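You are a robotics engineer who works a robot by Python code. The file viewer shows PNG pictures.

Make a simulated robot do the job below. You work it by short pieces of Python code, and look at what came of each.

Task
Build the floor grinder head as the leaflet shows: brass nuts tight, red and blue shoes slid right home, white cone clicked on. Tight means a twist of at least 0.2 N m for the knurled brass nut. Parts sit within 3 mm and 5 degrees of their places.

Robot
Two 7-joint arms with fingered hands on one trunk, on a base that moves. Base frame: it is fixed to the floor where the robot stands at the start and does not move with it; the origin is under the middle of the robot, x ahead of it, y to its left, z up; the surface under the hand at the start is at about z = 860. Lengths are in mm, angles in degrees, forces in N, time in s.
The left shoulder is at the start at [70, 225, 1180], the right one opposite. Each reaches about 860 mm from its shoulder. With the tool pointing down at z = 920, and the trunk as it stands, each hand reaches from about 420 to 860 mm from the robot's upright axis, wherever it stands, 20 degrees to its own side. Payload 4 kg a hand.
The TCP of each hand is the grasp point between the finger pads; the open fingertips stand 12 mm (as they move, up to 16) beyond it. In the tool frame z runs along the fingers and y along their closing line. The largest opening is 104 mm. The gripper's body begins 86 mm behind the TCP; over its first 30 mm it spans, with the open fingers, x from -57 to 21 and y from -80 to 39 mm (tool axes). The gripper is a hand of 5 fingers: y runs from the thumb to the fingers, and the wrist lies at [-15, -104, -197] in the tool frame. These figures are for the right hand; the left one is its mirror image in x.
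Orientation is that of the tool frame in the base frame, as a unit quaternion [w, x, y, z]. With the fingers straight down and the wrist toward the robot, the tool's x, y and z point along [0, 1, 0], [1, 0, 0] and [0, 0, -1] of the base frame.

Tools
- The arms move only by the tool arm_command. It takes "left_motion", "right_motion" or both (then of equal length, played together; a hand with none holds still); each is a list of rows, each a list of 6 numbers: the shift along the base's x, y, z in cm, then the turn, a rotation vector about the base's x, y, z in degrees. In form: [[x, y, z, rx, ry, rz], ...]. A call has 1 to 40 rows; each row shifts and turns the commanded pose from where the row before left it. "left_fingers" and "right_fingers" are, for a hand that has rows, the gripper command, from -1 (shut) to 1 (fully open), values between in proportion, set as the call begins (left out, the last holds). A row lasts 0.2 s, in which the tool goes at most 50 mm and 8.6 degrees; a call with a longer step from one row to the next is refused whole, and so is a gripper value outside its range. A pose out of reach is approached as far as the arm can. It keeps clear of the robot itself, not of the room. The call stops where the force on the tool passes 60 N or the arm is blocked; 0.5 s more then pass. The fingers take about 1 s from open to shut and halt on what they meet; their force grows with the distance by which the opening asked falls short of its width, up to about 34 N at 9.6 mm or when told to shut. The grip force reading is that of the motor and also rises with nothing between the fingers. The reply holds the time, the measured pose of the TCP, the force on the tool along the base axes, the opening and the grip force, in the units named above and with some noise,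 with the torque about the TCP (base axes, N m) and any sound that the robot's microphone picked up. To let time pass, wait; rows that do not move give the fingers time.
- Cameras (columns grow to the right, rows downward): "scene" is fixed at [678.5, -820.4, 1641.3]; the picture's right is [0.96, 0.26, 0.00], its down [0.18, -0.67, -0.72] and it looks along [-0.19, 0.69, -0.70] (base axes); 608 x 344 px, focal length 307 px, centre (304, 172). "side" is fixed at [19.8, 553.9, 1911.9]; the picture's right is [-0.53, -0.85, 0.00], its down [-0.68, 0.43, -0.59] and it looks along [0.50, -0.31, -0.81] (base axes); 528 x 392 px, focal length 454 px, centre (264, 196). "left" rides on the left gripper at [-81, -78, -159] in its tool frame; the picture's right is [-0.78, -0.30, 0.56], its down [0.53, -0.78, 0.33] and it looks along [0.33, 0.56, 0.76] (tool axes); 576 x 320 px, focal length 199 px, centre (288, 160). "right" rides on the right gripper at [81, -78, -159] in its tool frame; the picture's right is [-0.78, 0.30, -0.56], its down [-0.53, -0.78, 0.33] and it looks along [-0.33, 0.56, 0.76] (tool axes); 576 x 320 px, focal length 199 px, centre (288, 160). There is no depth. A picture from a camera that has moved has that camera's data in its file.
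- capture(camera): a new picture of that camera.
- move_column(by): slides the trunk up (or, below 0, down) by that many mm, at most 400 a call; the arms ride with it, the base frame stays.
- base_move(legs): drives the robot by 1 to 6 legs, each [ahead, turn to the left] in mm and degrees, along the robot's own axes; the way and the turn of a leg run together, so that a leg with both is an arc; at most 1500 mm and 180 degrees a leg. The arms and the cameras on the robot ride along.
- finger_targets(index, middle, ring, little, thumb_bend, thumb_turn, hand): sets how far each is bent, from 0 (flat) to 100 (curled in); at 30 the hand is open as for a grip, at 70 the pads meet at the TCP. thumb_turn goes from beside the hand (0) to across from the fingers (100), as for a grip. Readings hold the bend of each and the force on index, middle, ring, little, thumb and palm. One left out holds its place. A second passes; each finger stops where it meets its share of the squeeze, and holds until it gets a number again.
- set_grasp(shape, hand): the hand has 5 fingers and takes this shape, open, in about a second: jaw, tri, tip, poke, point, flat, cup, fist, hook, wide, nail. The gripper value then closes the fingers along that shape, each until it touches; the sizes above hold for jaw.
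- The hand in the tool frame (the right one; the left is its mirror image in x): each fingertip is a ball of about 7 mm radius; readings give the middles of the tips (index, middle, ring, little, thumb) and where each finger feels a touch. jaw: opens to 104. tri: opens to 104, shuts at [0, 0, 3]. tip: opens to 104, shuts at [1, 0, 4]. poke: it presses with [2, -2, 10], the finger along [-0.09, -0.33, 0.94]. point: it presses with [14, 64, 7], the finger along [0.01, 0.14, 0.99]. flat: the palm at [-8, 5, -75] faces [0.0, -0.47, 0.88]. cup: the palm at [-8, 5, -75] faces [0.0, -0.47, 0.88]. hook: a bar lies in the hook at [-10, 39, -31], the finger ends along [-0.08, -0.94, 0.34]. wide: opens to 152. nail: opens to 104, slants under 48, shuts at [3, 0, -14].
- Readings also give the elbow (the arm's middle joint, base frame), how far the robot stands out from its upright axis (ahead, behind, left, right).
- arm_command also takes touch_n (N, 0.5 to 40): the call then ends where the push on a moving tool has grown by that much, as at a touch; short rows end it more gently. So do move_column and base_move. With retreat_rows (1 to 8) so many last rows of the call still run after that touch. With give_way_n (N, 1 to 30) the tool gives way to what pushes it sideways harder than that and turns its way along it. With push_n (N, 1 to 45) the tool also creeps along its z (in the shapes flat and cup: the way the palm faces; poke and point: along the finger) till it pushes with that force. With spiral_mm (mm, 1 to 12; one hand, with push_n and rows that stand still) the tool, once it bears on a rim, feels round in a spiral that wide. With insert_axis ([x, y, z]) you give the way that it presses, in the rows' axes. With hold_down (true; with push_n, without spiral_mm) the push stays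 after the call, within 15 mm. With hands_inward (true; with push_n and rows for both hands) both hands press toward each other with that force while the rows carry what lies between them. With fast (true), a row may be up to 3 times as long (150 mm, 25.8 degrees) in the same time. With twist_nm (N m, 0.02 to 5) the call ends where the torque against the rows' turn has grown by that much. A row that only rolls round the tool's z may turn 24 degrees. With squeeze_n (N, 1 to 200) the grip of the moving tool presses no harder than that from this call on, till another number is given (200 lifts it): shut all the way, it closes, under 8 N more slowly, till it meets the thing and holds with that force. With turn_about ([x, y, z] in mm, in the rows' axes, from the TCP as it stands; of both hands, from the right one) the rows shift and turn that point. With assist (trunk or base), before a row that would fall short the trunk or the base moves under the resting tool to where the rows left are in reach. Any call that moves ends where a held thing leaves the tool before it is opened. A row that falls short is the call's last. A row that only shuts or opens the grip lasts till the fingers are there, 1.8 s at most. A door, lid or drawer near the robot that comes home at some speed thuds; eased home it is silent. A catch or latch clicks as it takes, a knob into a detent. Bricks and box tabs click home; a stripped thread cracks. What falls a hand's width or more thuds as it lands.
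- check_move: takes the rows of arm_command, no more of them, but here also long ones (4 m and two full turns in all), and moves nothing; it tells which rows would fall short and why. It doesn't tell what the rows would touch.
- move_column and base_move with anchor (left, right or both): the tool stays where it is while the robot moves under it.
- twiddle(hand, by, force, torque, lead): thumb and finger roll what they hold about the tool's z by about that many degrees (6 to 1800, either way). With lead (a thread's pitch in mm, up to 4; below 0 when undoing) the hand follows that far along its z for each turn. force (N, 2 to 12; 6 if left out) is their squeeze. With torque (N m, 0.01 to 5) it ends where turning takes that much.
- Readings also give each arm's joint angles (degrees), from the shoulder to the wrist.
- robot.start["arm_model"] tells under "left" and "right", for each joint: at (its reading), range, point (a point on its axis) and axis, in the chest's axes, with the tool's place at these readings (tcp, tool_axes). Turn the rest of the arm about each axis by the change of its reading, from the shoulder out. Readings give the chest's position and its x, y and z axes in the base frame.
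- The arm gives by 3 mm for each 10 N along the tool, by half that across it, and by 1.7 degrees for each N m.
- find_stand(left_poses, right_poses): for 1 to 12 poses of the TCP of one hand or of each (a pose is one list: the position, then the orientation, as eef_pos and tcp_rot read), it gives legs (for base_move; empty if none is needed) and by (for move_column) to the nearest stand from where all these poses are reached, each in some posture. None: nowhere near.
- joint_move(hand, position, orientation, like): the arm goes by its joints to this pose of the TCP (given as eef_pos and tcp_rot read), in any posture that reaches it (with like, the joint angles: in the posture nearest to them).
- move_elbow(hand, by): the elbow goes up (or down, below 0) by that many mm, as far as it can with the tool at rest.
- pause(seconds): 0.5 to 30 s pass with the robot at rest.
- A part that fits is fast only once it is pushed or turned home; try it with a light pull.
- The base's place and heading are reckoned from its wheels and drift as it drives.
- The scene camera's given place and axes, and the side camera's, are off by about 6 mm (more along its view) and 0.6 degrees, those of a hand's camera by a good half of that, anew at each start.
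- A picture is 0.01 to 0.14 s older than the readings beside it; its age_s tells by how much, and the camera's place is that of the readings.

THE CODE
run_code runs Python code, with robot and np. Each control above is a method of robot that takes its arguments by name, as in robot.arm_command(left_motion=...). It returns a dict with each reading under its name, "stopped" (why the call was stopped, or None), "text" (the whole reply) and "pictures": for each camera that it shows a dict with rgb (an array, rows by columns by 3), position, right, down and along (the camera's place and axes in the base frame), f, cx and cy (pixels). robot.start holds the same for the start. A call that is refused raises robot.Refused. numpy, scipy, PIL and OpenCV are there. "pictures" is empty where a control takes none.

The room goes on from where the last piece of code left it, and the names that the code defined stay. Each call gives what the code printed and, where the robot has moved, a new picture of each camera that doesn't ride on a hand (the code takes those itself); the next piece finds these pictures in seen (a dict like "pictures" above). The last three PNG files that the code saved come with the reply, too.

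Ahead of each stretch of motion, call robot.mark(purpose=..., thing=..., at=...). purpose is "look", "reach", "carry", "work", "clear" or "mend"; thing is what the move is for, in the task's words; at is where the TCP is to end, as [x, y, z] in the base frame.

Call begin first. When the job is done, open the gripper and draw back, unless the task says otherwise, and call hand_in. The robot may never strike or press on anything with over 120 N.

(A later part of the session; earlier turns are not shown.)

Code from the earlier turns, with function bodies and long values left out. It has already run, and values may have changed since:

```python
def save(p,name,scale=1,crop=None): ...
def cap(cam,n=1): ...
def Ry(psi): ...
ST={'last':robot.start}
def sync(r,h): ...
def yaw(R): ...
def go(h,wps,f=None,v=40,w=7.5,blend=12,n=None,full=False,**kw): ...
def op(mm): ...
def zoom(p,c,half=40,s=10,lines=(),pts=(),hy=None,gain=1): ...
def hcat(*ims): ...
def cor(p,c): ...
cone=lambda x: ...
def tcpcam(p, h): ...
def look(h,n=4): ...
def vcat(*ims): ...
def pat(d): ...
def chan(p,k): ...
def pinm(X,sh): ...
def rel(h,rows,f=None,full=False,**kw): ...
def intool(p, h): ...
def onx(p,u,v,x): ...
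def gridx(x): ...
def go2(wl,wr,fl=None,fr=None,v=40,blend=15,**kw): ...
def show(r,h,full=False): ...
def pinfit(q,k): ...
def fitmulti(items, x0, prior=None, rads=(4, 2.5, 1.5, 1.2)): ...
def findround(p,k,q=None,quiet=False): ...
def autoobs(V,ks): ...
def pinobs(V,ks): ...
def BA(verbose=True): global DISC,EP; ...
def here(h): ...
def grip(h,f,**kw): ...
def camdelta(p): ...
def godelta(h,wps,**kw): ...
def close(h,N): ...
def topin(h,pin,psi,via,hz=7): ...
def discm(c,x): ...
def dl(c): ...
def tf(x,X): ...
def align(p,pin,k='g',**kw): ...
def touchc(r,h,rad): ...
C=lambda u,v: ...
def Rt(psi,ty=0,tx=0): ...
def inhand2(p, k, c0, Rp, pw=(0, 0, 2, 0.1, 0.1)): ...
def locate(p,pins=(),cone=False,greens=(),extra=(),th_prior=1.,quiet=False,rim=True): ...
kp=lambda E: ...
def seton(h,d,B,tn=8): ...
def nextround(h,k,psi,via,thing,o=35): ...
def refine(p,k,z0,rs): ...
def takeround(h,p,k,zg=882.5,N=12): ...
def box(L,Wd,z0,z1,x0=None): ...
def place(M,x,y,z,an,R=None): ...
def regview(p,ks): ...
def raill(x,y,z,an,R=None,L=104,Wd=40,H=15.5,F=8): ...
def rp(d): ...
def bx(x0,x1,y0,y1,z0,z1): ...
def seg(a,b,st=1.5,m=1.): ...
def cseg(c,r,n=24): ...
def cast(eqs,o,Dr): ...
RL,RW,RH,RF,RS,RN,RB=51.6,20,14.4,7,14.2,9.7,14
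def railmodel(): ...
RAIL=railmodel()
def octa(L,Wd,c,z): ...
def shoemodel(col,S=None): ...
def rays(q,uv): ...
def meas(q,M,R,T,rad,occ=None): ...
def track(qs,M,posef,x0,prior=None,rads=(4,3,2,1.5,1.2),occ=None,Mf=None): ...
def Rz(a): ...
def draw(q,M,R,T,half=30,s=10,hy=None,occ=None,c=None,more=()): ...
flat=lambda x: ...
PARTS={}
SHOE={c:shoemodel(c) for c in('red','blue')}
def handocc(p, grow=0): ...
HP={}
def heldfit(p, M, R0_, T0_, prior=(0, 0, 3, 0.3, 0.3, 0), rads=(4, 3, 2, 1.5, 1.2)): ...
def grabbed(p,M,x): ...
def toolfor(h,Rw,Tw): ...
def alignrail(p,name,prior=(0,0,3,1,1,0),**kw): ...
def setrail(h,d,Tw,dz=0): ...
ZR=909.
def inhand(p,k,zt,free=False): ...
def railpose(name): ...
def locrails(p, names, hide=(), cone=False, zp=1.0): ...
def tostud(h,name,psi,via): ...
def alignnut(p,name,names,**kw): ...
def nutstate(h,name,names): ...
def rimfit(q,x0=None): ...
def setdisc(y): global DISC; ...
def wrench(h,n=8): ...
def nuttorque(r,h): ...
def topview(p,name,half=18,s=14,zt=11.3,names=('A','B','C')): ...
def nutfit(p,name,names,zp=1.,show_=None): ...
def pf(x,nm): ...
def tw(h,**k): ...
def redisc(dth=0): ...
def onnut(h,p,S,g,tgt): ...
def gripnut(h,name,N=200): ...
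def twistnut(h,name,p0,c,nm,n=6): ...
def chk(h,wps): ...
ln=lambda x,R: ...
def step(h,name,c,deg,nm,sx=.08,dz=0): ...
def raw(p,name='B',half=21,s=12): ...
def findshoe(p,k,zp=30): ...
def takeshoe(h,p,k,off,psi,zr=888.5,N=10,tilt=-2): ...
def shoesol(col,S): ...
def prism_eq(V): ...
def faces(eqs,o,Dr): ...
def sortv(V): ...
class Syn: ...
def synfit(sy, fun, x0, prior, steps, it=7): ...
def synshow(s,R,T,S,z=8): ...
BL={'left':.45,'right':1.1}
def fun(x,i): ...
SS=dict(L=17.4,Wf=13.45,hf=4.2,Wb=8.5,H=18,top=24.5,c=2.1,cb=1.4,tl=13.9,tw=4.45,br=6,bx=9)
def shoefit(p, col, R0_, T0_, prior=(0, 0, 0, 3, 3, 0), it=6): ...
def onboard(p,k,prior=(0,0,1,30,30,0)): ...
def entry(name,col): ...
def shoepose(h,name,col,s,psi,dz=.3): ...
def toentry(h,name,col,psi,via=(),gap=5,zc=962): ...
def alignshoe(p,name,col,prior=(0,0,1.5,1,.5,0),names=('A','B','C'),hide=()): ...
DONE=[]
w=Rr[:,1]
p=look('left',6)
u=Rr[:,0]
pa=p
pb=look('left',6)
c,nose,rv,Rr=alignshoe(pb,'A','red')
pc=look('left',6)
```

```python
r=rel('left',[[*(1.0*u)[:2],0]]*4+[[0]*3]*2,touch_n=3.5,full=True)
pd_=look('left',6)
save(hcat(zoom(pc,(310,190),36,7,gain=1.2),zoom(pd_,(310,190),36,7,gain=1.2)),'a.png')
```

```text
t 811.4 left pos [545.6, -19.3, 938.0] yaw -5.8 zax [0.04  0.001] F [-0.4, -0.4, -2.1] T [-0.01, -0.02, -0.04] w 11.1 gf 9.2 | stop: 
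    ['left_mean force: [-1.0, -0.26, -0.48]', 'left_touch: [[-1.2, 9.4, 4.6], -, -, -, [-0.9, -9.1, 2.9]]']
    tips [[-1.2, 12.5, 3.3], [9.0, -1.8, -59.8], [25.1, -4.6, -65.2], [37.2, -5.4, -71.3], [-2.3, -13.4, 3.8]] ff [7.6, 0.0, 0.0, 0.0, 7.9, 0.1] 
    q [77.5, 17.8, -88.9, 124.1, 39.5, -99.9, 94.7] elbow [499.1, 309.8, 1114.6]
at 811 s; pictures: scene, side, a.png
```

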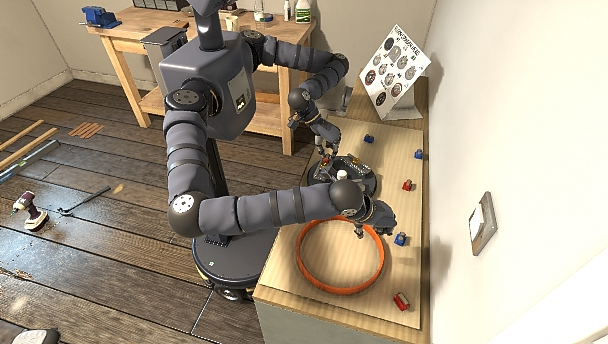

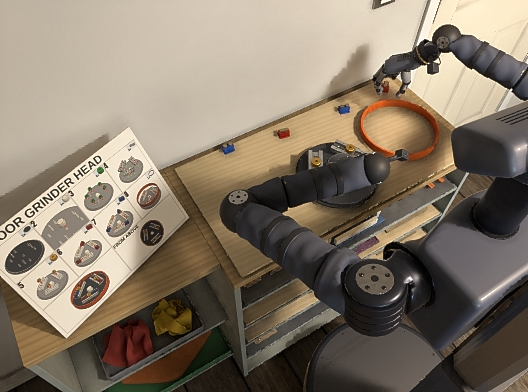

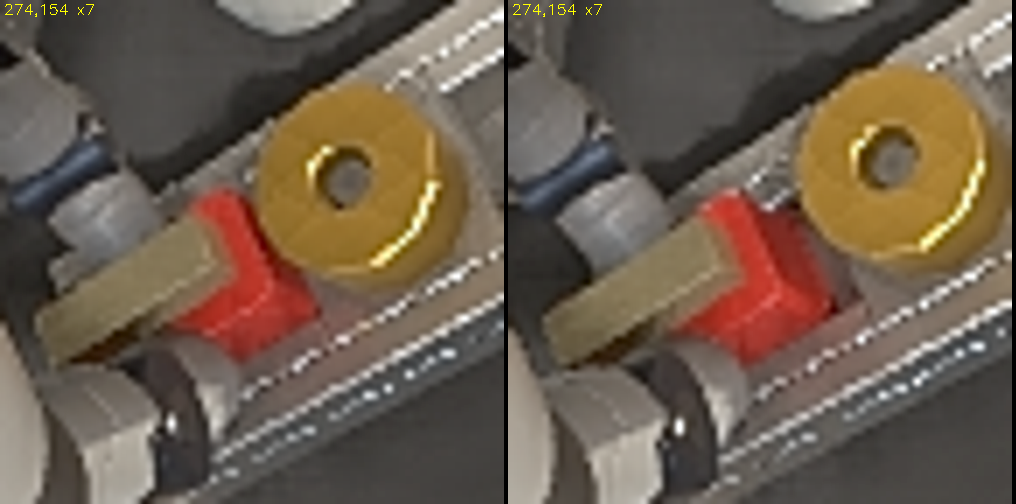

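```python
r=rel('left',[[*(-2*u)[:2],0]]*3+[[*(-1.2*u)[:2],0]]*11,f=-1,squeeze_n=18,touch_n=15,full=True)
pe=look('left',6)
save(hcat(zoom(pb,(310,190),36,7,gain=1.2),zoom(pe,(310,190),36,7,gain=1.2)),'a.png');redisc()
```

```text
t 814.9 left pos [545.4, -32.0, 938.9] yaw -5.5 zax [0.043 0.012] F [0.0, 5.5, -0.1] T [0.01, -0.01, -0.03] w 10.9 gf 18.0 | stop: stopped in row 14 (left hand): the force on the tool changed by as much as was asked; the commanded pose now l
    ['left_touch: [[-0.4, 8.4, 3.9], -, -, -, [2.1, -11.0, 2.4]]']
    tips [[-0.3, 10.5, 4.7], [8.8, -2.3, -57.2], [25.1, -4.6, -65.2], [37.2, -5.4, -71.3], [2.6, -12.3, 1.6]] ff [17.0, 0.0, 0.0, 0.1, 17.7, 0.0] 
    q [78.4, 15.1, -89.6, 122.2, 40.1, -100.7, 95.7] elbow [504.6, 293.3, 1115.1]
(array([607.793, -64.639]), 0.13, [80]) (array([607.9  , -65.512]), 0.15, [113])
[607.864 -65.221  -5.139]
at 815 s; pictures: scene, side, a.png
```

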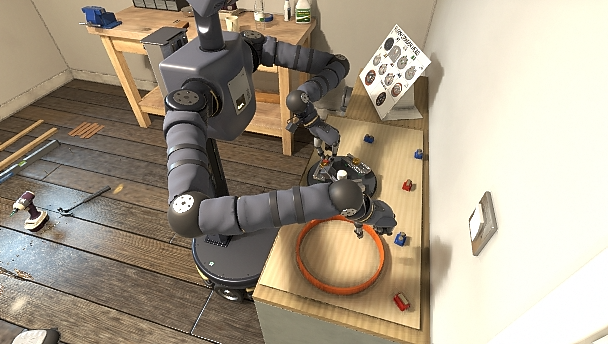

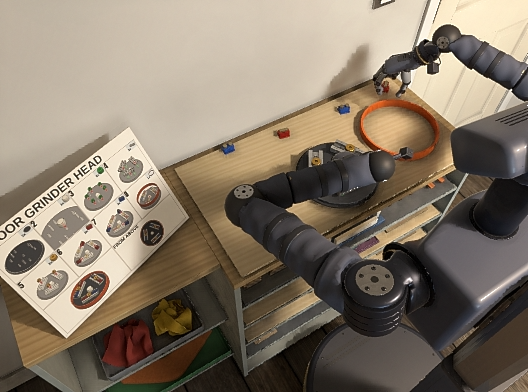

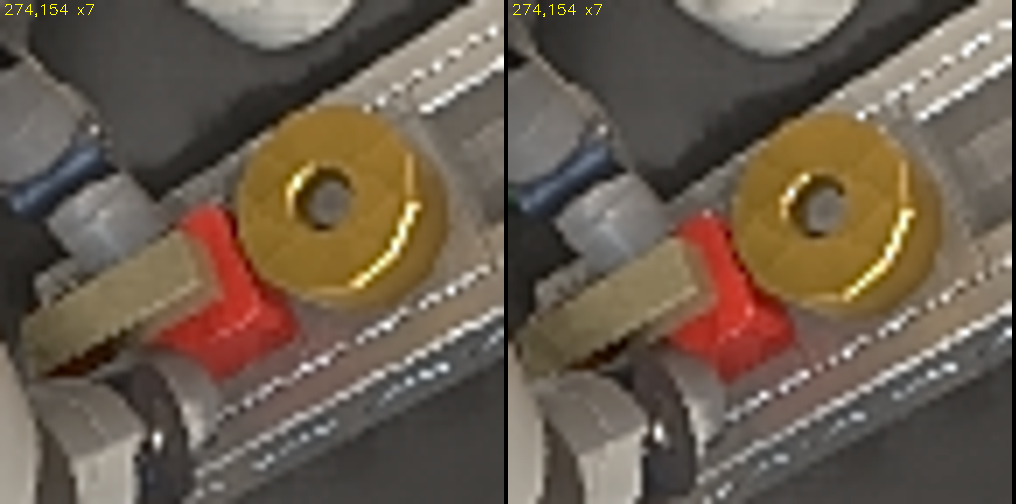

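```python
DONE.append(('A','red'))
robot.mark(purpose='clear',thing='red shoe',at=[545.,-30.,970.])
r=grip('left',op(31),squeeze_n=10)
r=robot.set_grasp(shape='tip',hand='right');ST['last']=r;sync(r,'right');sync(r,'left')
R3=Rt(41,-7,-2);print(R3[:,2],R3@[-15,-104,-197],[R3@np.array(v) for v in([-58,41,-70],[-58,41,-129],[-20,52,-33])])
chk('right',[((*PARTS['red3'][:2],950),R3),((*PARTS['red3'][:2],887),None)])
```

```text
t 816.8 left pos [545.3, -32.2, 938.8] yaw -5.5 zax [0.04  0.012] F [-0.4, 0.7, -0.8] T [-0.01, 0.02, -0.01] w 31.3 gf 0.1 | stop: 
    ['left_mean force: [-0.08, 1.48, 0.21]']
    tips [[0.4, 23.1, 3.7], [9.0, -4.1, -47.4], [25.0, -6.4, -54.5], [36.1, -8.0, -62.1], [-0.1, -24.2, 3.2]] ff [0.1, 0.0, 0.1, 0.0, 0.0, 0.0] 
    q [78.4, 15.2, -89.6, 122.3, 40.1, -100.6, 95.7] elbow [501.7, 295.9, 1113.2]
[ 0.106 -0.069 -0.992] [-89.477 -65.997 193.619] [array([ 61.107, -11.742,  77.93 ]), array([ 54.84 ,  -7.664, 136.454]), array([48.635, 21.449, 36.981])]
every row is in reach
right fingertips at the last pose, as now bent (base frame): [[874.0, -403.0, 887.0], [829.0, -448.0, 932.0], [836.0, -461.0, 944.0], [841.0, -470.0, 953.0], [787.0, -480.0, 883.0]]
at 818 s; pictures: scene, side
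```

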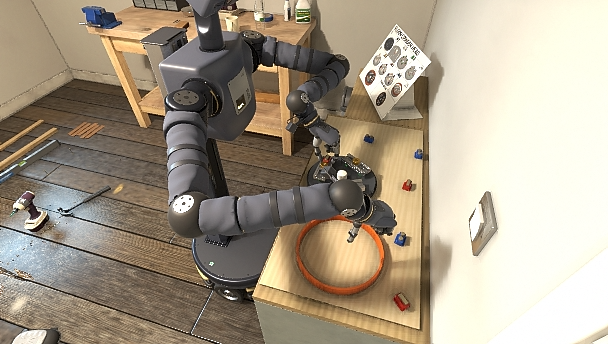

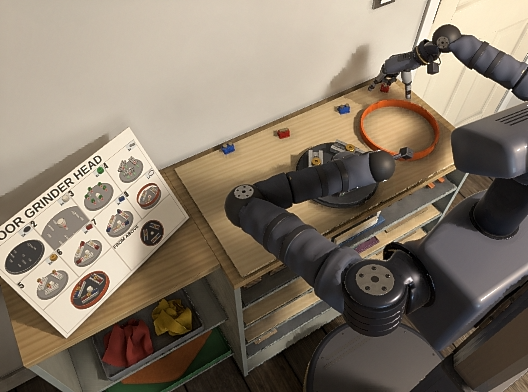

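```python
x2,x3=PARTS['red2'],PARTS['red3'];X=here('left');R2=Rt(x2[2]-90,0,-2)
a=np.r_[x2[:2],0]-R2@[4,-1,0];b=np.r_[x3[:2],0]-Ry(41)@[4,-1,0]
robot.mark(purpose='reach',thing='red shoe',at=[float(a[0]),float(a[1]),890.])
r=go2([((X[0],X[1],970),None),((a[0],a[1],962),R2),((a[0],a[1],915),None)],[((b[0]-6,b[1]+4,960),R3),((b[0]-3,b[1]+2,917),None)],fl=op(33),fr=op(33),blend=10)
pl=look('left',6);pr=look('right',8)
def onboard(p,k,prior=(0,0,1,30,30,0)):
    h=p['h'];T,R=tcpcam(p,h);T=T+[0,0,camdelta(p)[2]/2]
    x,e,n=track([cor(p,h)],SHOE[k[:-1]],flat,PARTS[k],prior=[.1,.1,.1],occ=handocc(p));Rw,Tw=flat(x if n[0]>12 else PARTS[k])
    Rp,Tp,x,e,sd,s=shoefit(p,k[:-1],R.T@Rw,R.T@(Tw-T),prior,8);Tw=T+R@Tp;Rw=R@Rp;PARTS[k]=np.r_[Tw[:2],np.degrees(np.arctan2(Rw[1,0],Rw[0,0]))]
    print(k,'in tool',Tp,'world',PARTS[k],Tw[2],x,e,sd[:3]);return Rp,Tp,s
Rl,Tl,sl=onboard(pl,'red2');Rr_,Tr_,sr=onboard(pr,'red3')
save(vcat(synshow(sl,Rl,Tl,SS),synshow(sr,Rr_,Tr_,SS)),'a.png')
```

```text
t 821.0 left pos [829.5, -32.7, 915.0] yaw -12.6 zax [ 0.037 -0.017] F [-0.2, 0.1, 0.0] T [0.01, 0.0, -0.03] w 29.9 gf 0.0 | stop: 
t 821.0 right pos [829.8, -442.6, 918.2] yaw 41.4 zax [ 0.111 -0.074] F [0.3, -0.6, 0.0] T [0.01, -0.03, 0.02] w 32.1 gf 0.1 | stop: 
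red2 in tool [ 9.038 -2.909 45.011] world [830.739 -25.474  76.589] 869.739505553756 [-0.032  0.091 -0.259  0.008 -0.001 -0.121] 6.4 [0.155 0.206 0.355]
red3 in tool [ 9.489 -1.951 47.524] world [ 829.047 -439.439  132.602] 869.9754662571955 [ 0.797  0.174 -0.026 -0.004 -0.011  0.682] 4.3 [0.338 0.322 0.669]
at 821 s; pictures: scene, side, a.png
```

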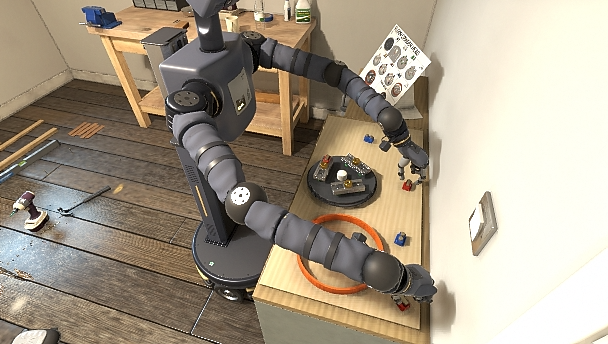

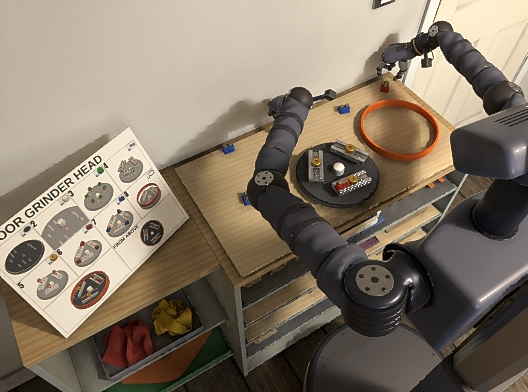

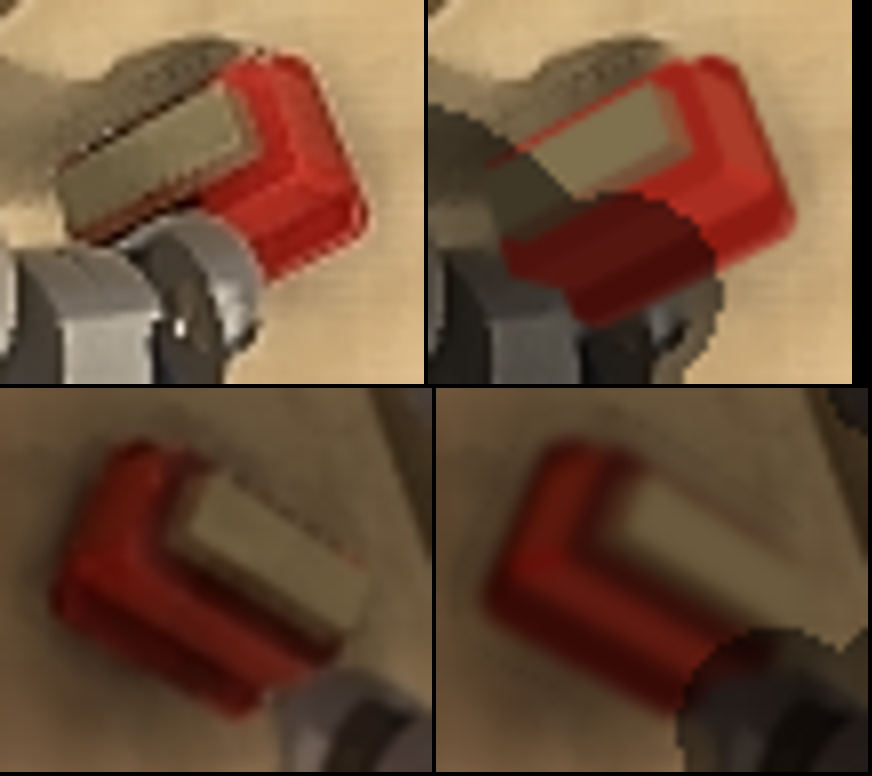

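```python
BL['right']=.8
def gripdelta(p,Rp,Tp,along,hb,lean=0,tilt=-2):
    # move of the hand that puts the pads at height hb on the shoe, 'along' behind its middle (tool x)
    h=p['h'];T,R=tcpcam(p,h);Rw=R@Rp;a=np.degrees(np.arctan2(Rw[1,0],Rw[0,0]))-90;y0=yaw(R);psi=a+180*round((y0-a)/180);Rg=Rt(psi,lean,tilt)
    G=T+R@Tp+[0,0,hb]-along*Ry(psi)[:,0];return G-Rg@[0,-1.2,3.5]-T,Rg
dl_,Rgl=gripdelta(pl,Rl,Tl,3,17.2);dr_,Rgr=gripdelta(pr,Rr_,Tr_,3,16.8,-7);print(dl_,dr_)
Xl,Xr=here('left'),here('right')
r=go2([(Xl+dl_*[1,1,.4],Rgl),(Xl+dl_,None)],[(Xr+dr_*[1,1,.4],Rgr),(Xr+dr_,None)],v=10,blend=3)
pl=look('left',6);pr=look('right',8)
Rl,Tl,sl=onboard(pl,'red2');Rr_,Tr_,sr=onboard(pr,'red3')
dl_,Rgl=gripdelta(pl,Rl,Tl,3,17.2);dr_,Rgr=gripdelta(pr,Rr_,Tr_,3,16.8,-7);print(dl_,yaw(Rgl),dr_,yaw(Rgr))
save(vcat(synshow(sl,Rl,Tl,SS),synshow(sr,Rr_,Tr_,SS)),'a.png')
```

```text
[  1.095   5.521 -24.429] [  0.078   1.17  -28.069]
t 822.5 left pos [830.2, -27.6, 889.8] yaw -13.1 zax [ 0.033 -0.009] F [1.2, -0.8, 0.4] T [0.01, 0.01, 0.0] w 29.9 gf 0.1 | stop: 
t 822.5 right pos [832.0, -439.5, 888.5] yaw 42.4 zax [ 0.107 -0.063] F [0.2, -0.2, -0.5] T [-0.02, 0.0, 0.01] w 32.1 gf 0.1 | stop: 
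red2 in tool [ 2.259 -1.959 19.925] world [829.201 -24.985  76.584] 869.9825016921764 [-0.153  0.37  -0.019  0.004  0.008 -0.195] 5.9 [0.184 0.243 0.418]
red3 in tool [ 4.195 -3.743 16.323] world [ 827.855 -440.239  132.178] 872.0560647407829 [ 1.377  1.342  2.056  0.001 -0.013  2.037] 4.1 [0.471 0.523 0.866]
[-0.384 -0.686  0.759] -13.415887805657306 [-1.278 -1.636  3.48 ] 42.30024403514175
at 822 s; pictures: scene, side, a.png
```

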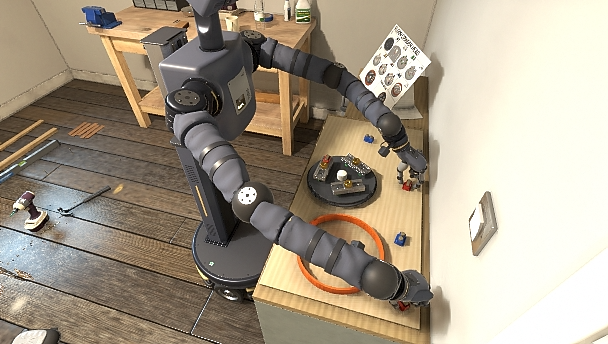

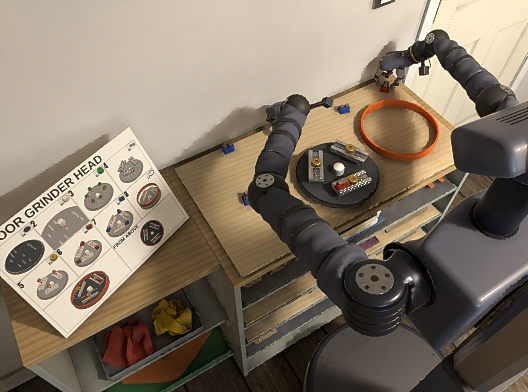

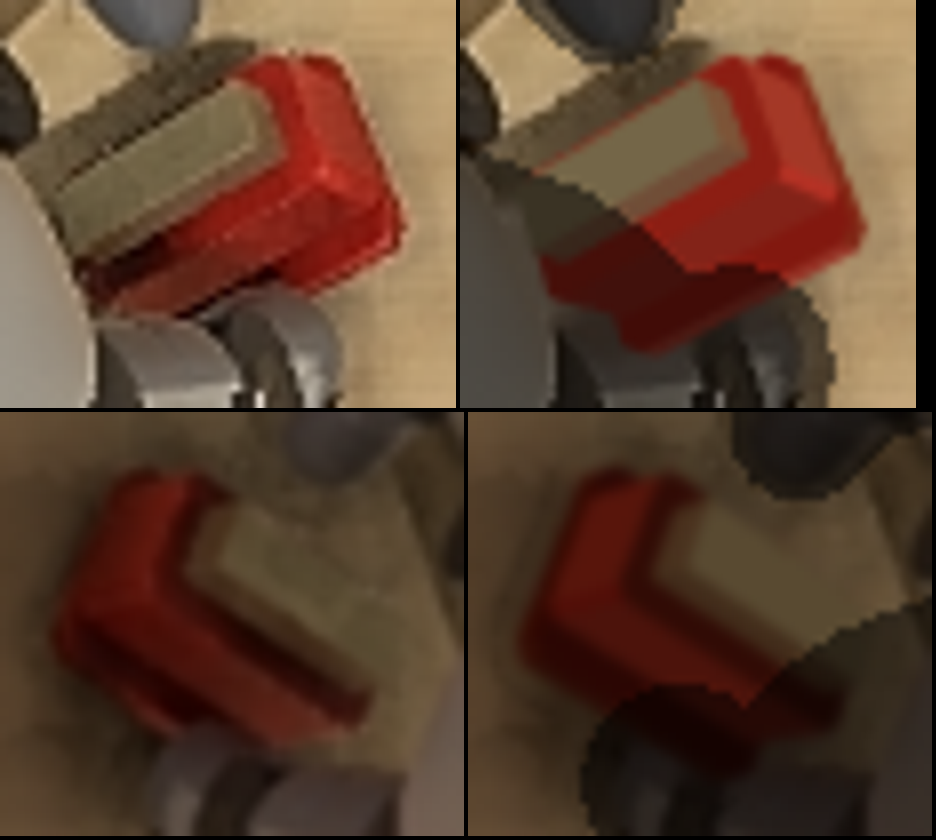

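```python
def both(rl,rr,**kw):
    f=lambda rows:[[float(v) for v in np.r_[np.array(x[:3])/10,x[3:] if len(x)>3 else [0,0,0]]] for x in rows]
    r=robot.arm_command(left_motion=f(rl),right_motion=f(rr),**kw);ST['last']=r
    for h in('left','right'): sync(r,h);show(r,h,'squeeze_n' in kw)
    return r
r=both([[-.3,-.5,.7]],[[-.7,-1,2.4]])
r=both([[0,0,0]],[[0,0,0]],left_fingers=-1,right_fingers=-1,squeeze_n=10)
r=robot.pause(seconds=.5);ST['last']=r
for h in('left','right'): sync(r,h);show(r,h,True)
pl=look('left',6);pr=look('right',8)
Rl,Tl,sl=onboard(pl,'red2');Rr_,Tr_,sr=onboard(pr,'red3',(0,0,2,30,30,0));HP['left']=(Rl,Tl);HP['right']=(Rr_,Tr_)
save(vcat(synshow(sl,Rl,Tl,SS),synshow(sr,Rr_,Tr_,SS)),'a.png')
```

```text
t 822.9 left pos [830.1, -27.7, 890.2] yaw -13.1 zax [ 0.033 -0.009] F [0.3, -0.3, -0.4] T [-0.02, -0.04, -0.02] w 29.9 gf 0.0 | stop: 
t 822.9 right pos [830.6, -441.6, 890.6] yaw 42.4 zax [ 0.106 -0.062] F [-0.2, 0.0, -0.1] T [0.01, 0.04, 0.02] w 32.1 gf 0.0 | stop: 
t 824.8 left pos [830.5, -27.5, 890.2] yaw -13.1 zax [ 0.033 -0.009] F [-0.3, -0.1, -0.8] T [-0.01, 0.03, 0.01] w 14.2 gf 10.0 | stop: 
    ['left_mean force: [-0.11, -0.04, 0.11]', 'left_touch: [[-1.8, 9.0, 2.9], -, -, -, [-0.9, -8.9, 3.0]]']
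    tips [[-0.7, 12.3, 2.9], [9.0, -3.1, -54.6], [25.3, -6.8, -64.0], [36.5, -7.7, -68.2], [0.2, -15.0, 2.8]] ff [8.6, 0.0, 0.0, 0.1, 8.8, 0.1] 
    q [77.3, 4.9, -84.7, 54.4, 50.6, -56.0, 45.4] elbow [508.3, 234.1, 1107.9]
t 824.8 right pos [830.3, -441.4, 890.7] yaw 42.4 zax [ 0.106 -0.062] F [-0.3, 0.2, -0.8] T [-0.01, 0.03, 0.02] w 13.3 gf 9.8 | stop: 
    ['right_mean force: [0.19, 0.03, 0.04]', 'right_touch: [[1.6, 7.0, 4.8], -, -, -, [0.0, -10.7, 3.7]]']
    tips [[0.5, 10.7, 4.0], [-9.4, -2.6, -53.8], [-24.0, -6.5, -61.4], [-36.0, -6.6, -66.5], [0.1, -15.7, 2.9]] ff [9.0, 0.1, 0.0, 0.0, 8.9, 0.0] 
    q [73.1, 38.9, -61.2, 27.5, 100.6, -61.7, -67.8] elbow [446.3, -419.4, 1112.1]
t 825.3 left pos [830.5, -27.5, 890.2] yaw -13.1 zax [ 0.033 -0.009] F [0.3, -0.1, -0.2] T [0.0, -0.01, 0.01] w 14.2 gf 9.9 | stop: 
    ['left_mean force: [-0.45, 0.21, 0.15]', 'left_touch: [[-0.6, 8.3, 4.1], -, -, -, [-0.4, -8.9, 3.0]]']
    tips [[-0.7, 12.3, 2.9], [8.1, -3.7, -57.9], [25.1, -5.9, -65.4], [35.7, -7.2, -69.6], [0.2, -15.0, 2.8]] ff [8.6, 0.0, 0.0, 0.1, 8.6, 0.0] 
    q [77.3, 4.9, -84.7, 54.4, 50.6, -56.0, 45.4] elbow [508.3, 234.1, 1107.9]
t 825.3 right pos [830.3, -441.4, 890.7] yaw 42.4 zax [ 0.106 -0.062] F [-0.6, 0.7, -0.2] T [-0.02, -0.02, 0.03] w 13.3 gf 10.5 | stop: 
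    ['right_mean force: [-0.39, 0.2, 0.2]', 'right_touch: [[1.4, 7.3, 5.3], -, -, -, [0.0, -10.8, 3.4]]']
    tips [[0.5, 10.7, 4.0], [-8.8, -2.9, -58.4], [-24.4, -6.0, -65.0], [-35.5, -6.1, -70.1], [0.1, -15.7, 2.9]] ff [8.9, 0.1, 0.0, 0.1, 9.0, 0.0] 
    q [73.1, 38.9, -61.2, 27.5, 100.6, -61.7, -67.8] elbow [446.3, -419.4, 1112.1]
red2 in tool [ 2.055 -0.915 20.089] world [830.627 -25.387  76.613] 870.2550920475546 [-0.379  0.581  0.253 -0.007  0.008  0.135] 6.1 [0.177 0.221 0.392]
red3 in tool [ 5.073 -3.791 20.487] world [ 826.581 -440.566  132.499] 869.5545021498248 [ 0.309  0.345 -0.445  0.008 -0.01  -1.986] 3.9 [0.478 0.486 0.821]
at 825 s; pictures: scene, side, a.png
```

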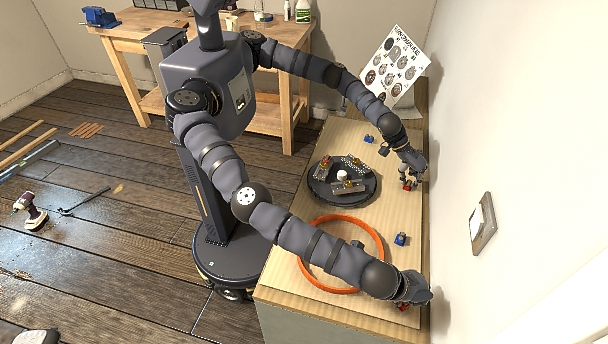

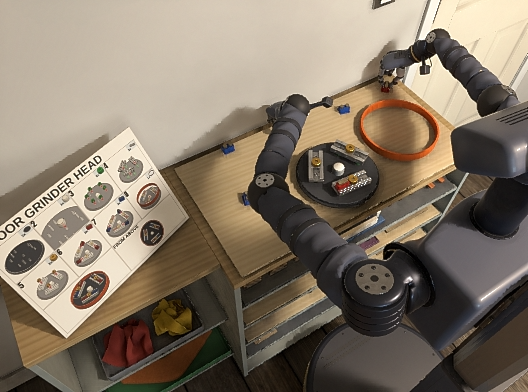

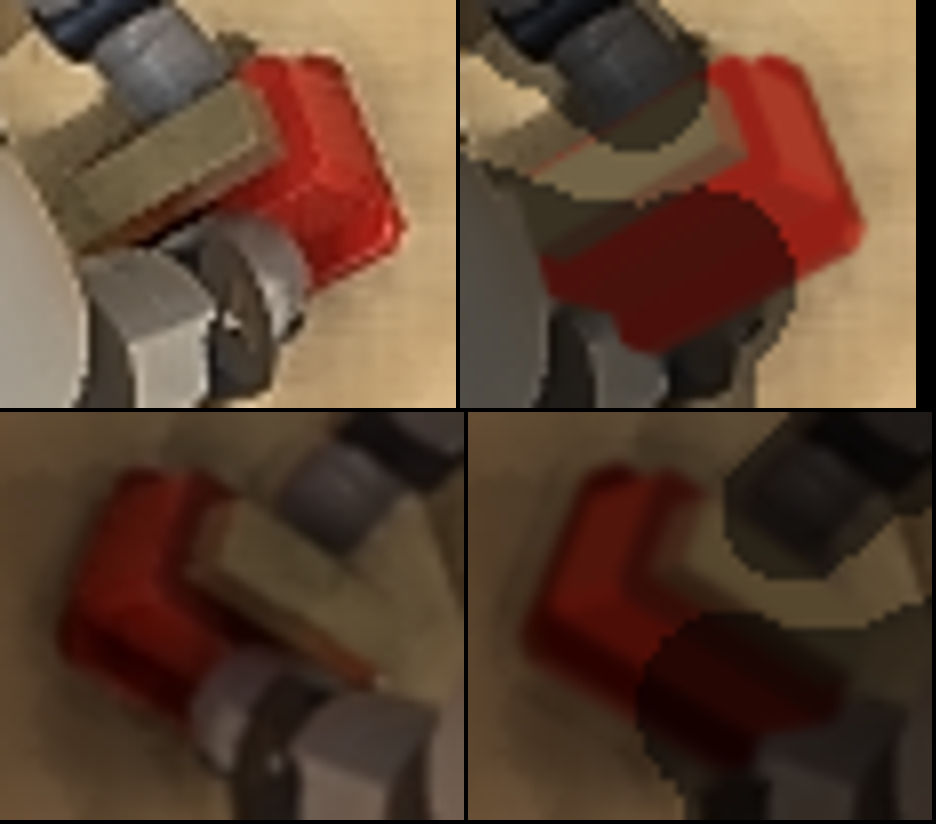

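```python
setdisc([0,0,.25])
def toentry(h,name,col,psi,via=(),gap=5,zc=965,dz=.9):
    X,R=shoepose(h,name,col,RL+SS['L']+gap,psi,dz);X0=here(h);S,u,a=entry(name,col)
    robot.mark(purpose='carry',thing=col+' shoe',at=[float(v) for v in shoepose(h,name,col,RB+SS['L'],psi)[0]])
    go(h,[((X0[0],X0[1],zc-10),None)]+list(via)+[((*(X+u*4)[:2],zc),R),(X+u*2+[0,0,6],None),(X,None)],blend=6)
    return look(h,6)
p=toentry('left','C','red',-65,via=[((740,-70,968),Rt(-30,0,-2))],zc=968);c,nose,rv,Rr=alignshoe(p,'C','red')
```

```text
t 828.2 left pos [568.4, -158.2, 937.8] yaw -64.6 zax [ 0.011 -0.028] F [-0.1, 0.1, -1.3] T [0.0, 0.0, 0.0] w 14.1 gf 10.9 | stop: 
locrails [-0.325 -0.165  0.125  0.288 -0.044 -0.058] 0.21 26 [144, 0, 3]
held change [-0.922  0.067  0.33   0.48   2.149 -1.448] 6.0 
 centre (along,side,up) [73.577 -0.158  2.184] nose [4.603 0.332 1.43 ] turn [-0.495 -2.48  -1.622]
at 828 s; pictures: scene, side, a.png
```

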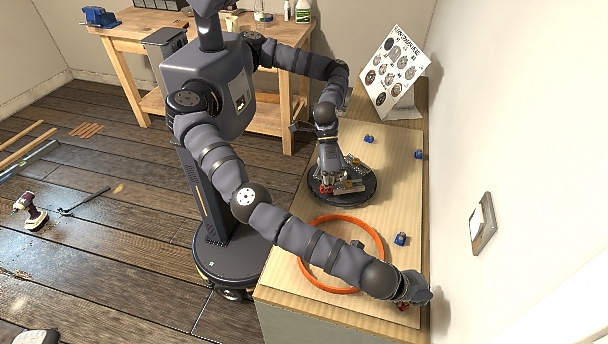

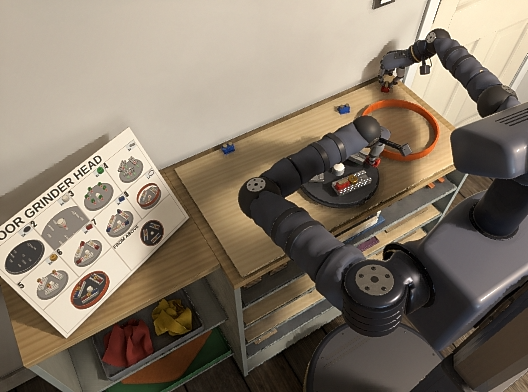

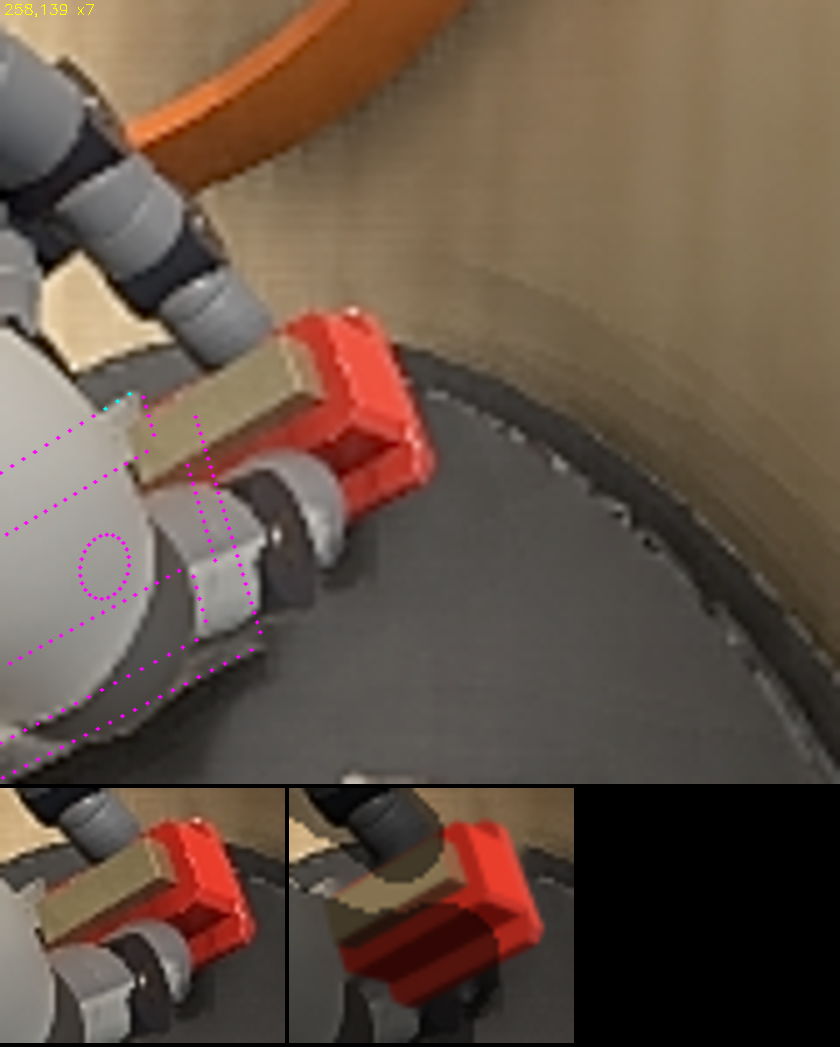

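```python
import inspect
print(c,nose,rv,Rr[:,0],entry('C','red'))
robot.mark(purpose='work',thing='red shoe',at=[float(v) for v in here('left')-Rr[:,0]*42])
u=Rr[:,0].copy();u[2]=0
r=rel('left',[list(-u*1.5+[0,0,-.3])+[0,0,.8]]+[list(-u*2)]*7,touch_n=6,full=True)
p=look('left',6);c,nose,rv,Rr2=alignshoe(p,'C','red')
```

```text
[73.577 -0.158  2.184] [4.603 0.332 1.43 ] [-0.495 -2.48  -1.622] [-0.904 -0.427 -0.003] (array([ 635.898, -125.037,  916.   ]), array([-0.904, -0.428,  0.   ]), np.float64(205.3109946814371))
t 830.5 left pos [575.5, -153.0, 937.8] yaw -64.0 zax [ 0.006 -0.034] F [-1.7, -0.8, 1.1] T [-0.06, 0.02, -0.03] w 14.1 gf 9.6 | stop: stopped in row 8 (left hand): the force on the tool changed by as much as was asked; the commanded pose now li
    ['left_touch: [[-0.6, 9.0, 4.0], -, -, -, [-1.3, -9.5, 2.9]]']
    tips [[-0.7, 12.3, 2.9], [7.9, -2.1, -59.5], [25.2, -3.7, -66.5], [36.8, -5.7, -69.9], [-0.5, -14.4, 3.4]] ff [9.0, 0.0, 0.0, 0.1, 9.3, 0.0] 
    q [77.8, 9.7, -84.8, 98.1, 62.1, -59.1, 27.5] elbow [507.4, 263.7, 1107.4]
locrails [-1.657 -0.706  2.137  0.502 -0.035 -0.106] 0.23 28 [150, 0, 6]
held change [-2.378 -0.485  0.138  0.652  7.716 -2.376] 6.7 
 centre (along,side,up) [66.444 -0.404  2.296] nose [-2.352  0.218 -0.271] turn [-0.218 -8.479 -2.074]
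at 830 s; pictures: scene, side, a.png
```

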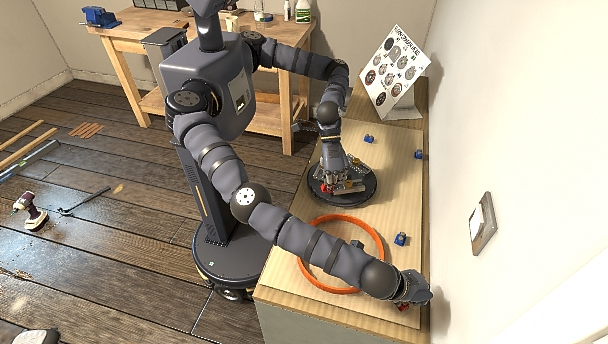

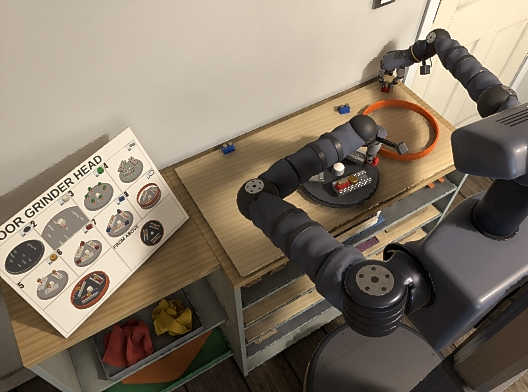

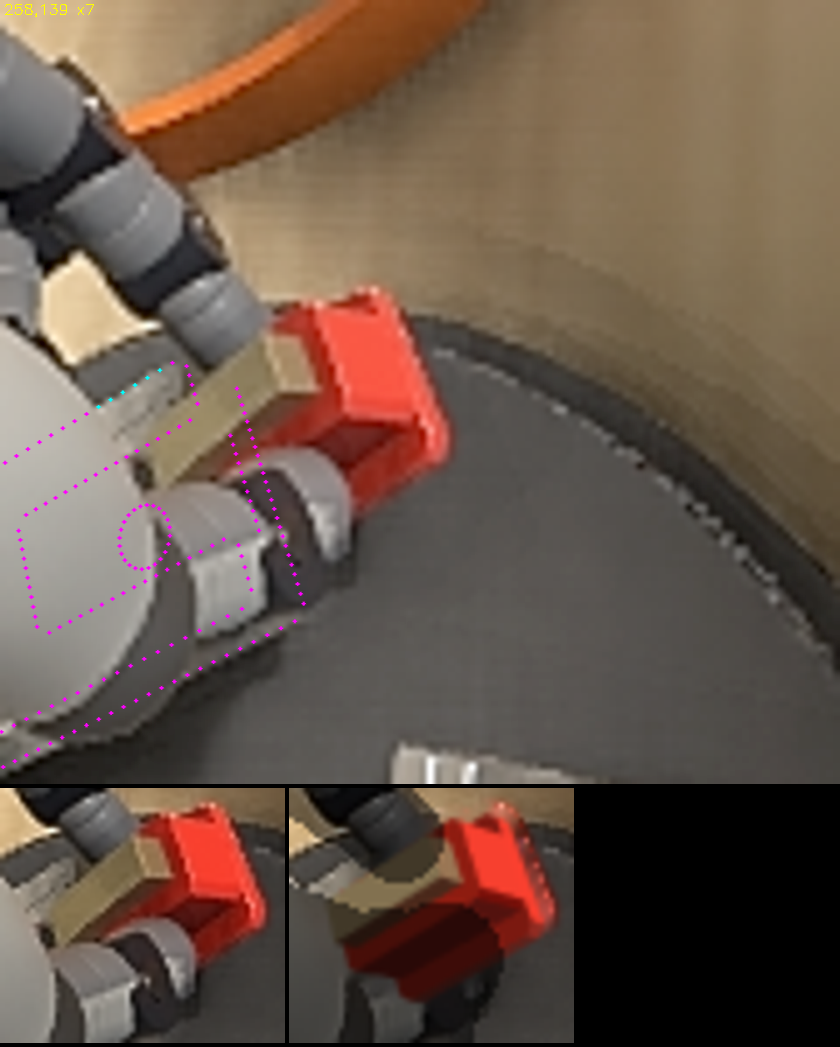

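```python
print(SS, RF, ZR, RL, RB)
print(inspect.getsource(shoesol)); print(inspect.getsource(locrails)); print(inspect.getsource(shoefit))
print(type(RAIL), RAIL if not hasattr(RAIL,'shape') else RAIL.shape)
X=here('left')
a=zoom(cap('scene',6),X-[0,0,15],24,16);b=zoom(cap('side',6),X-[0,0,15],24,16)
save(hcat(a,b),'b.png')
save(zoom(p,(310,190),90,6,hy=70),'c.png')
```

```text
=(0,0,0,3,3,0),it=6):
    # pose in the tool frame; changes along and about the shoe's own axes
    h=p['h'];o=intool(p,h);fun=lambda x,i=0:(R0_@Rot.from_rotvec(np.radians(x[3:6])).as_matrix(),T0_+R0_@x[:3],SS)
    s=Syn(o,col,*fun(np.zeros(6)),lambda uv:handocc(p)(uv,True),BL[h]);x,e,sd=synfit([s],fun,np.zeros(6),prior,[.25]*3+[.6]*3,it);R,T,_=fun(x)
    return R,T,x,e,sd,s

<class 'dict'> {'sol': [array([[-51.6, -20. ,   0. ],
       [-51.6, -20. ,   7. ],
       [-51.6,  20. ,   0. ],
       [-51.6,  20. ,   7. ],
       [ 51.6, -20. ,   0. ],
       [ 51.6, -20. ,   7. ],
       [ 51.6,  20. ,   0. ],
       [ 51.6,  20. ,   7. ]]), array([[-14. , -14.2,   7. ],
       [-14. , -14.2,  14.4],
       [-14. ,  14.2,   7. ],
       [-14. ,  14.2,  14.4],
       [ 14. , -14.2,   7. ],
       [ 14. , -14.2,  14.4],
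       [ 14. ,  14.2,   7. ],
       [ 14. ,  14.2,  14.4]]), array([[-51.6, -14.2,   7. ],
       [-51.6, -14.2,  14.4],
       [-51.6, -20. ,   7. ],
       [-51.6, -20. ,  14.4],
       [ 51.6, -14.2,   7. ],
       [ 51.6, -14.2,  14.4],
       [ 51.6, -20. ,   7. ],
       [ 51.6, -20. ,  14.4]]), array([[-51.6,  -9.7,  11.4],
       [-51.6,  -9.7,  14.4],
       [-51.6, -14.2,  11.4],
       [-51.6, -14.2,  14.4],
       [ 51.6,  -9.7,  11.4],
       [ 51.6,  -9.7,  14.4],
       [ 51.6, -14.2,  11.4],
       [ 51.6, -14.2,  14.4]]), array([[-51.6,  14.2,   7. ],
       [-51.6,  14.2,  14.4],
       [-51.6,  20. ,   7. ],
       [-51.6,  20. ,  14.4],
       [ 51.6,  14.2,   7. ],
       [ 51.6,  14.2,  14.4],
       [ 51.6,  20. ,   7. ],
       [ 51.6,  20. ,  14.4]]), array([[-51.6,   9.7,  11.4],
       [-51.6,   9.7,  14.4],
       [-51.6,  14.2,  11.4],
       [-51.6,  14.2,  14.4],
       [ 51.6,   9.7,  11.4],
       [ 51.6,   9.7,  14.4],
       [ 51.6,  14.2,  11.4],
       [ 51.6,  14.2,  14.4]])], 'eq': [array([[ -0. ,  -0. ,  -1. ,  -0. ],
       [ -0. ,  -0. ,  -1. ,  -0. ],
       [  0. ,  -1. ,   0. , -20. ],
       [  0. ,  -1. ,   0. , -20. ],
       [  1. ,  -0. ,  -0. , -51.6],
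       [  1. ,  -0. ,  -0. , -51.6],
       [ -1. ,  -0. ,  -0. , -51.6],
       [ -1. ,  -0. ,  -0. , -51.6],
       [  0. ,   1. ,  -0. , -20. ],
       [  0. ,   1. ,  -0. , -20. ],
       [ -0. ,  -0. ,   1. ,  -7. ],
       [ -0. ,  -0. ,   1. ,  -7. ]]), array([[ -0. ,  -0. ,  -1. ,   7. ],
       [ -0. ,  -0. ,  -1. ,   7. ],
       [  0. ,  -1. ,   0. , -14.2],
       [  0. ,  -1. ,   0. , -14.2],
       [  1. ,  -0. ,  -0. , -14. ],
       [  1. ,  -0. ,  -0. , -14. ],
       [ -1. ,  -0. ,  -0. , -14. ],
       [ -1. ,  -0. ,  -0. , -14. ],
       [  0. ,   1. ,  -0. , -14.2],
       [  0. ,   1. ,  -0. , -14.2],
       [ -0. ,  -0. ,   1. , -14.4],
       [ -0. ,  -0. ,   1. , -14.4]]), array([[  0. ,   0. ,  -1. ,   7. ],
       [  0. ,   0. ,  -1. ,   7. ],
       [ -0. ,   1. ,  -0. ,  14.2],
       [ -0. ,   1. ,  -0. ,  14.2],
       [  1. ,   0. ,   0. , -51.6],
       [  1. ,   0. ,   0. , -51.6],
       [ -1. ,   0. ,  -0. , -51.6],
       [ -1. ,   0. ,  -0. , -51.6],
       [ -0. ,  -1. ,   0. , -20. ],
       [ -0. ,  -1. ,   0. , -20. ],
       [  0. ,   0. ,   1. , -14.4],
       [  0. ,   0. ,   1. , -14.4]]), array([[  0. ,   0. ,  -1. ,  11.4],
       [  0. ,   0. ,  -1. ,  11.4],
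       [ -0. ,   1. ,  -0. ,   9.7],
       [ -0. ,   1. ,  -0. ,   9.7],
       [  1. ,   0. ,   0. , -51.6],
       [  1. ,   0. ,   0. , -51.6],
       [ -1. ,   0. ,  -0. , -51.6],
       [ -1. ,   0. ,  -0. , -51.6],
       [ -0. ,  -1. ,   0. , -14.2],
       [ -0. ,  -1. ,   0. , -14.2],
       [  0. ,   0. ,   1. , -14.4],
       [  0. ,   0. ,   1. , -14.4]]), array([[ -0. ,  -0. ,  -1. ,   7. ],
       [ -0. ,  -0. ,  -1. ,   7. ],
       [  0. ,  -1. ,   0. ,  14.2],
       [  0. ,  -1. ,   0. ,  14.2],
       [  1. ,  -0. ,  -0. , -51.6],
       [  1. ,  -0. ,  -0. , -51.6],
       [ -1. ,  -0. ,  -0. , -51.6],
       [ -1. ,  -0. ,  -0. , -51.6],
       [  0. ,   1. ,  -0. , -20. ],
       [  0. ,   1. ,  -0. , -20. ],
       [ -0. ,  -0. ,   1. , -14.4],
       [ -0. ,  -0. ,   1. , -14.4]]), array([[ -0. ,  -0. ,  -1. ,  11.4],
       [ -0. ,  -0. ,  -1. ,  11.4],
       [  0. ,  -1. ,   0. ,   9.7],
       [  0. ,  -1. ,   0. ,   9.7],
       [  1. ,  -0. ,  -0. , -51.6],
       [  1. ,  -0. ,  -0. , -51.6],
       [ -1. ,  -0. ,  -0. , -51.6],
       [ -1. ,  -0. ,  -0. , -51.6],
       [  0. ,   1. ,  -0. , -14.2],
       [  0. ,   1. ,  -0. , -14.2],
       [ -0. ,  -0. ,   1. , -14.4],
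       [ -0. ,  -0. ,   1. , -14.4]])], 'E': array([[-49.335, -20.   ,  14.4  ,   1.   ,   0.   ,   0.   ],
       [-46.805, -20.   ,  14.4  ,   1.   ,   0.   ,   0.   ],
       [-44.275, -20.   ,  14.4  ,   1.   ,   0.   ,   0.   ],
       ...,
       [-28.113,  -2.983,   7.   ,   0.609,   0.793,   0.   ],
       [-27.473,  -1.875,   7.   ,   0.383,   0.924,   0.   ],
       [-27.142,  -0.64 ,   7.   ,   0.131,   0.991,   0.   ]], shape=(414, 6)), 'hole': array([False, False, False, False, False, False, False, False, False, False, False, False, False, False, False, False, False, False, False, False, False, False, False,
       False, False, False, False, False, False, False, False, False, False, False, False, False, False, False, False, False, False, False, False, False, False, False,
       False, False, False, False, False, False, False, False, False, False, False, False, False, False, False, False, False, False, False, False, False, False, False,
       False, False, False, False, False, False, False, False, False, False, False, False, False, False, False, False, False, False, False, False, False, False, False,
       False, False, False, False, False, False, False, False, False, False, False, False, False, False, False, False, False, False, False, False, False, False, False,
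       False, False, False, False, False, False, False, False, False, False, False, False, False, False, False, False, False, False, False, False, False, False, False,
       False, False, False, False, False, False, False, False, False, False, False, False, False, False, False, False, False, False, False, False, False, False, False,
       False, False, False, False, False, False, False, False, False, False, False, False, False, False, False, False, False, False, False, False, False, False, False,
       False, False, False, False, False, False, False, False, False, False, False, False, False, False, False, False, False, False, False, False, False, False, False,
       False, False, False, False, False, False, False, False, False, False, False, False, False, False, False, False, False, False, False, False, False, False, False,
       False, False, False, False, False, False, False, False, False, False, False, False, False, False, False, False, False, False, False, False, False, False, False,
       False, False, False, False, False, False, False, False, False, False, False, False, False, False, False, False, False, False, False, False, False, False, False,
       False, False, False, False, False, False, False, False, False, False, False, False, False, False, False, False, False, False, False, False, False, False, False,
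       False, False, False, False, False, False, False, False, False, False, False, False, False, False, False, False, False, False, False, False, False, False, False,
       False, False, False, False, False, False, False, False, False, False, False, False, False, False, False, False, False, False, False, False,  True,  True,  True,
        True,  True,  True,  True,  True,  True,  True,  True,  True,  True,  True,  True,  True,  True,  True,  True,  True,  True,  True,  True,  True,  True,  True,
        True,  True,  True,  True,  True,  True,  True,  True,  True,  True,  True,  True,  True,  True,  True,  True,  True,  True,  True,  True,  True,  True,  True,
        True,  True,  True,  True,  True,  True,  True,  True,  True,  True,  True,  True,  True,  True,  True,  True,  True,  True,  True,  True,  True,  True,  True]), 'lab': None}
at 830 s; pictures: b.png, c.png
```

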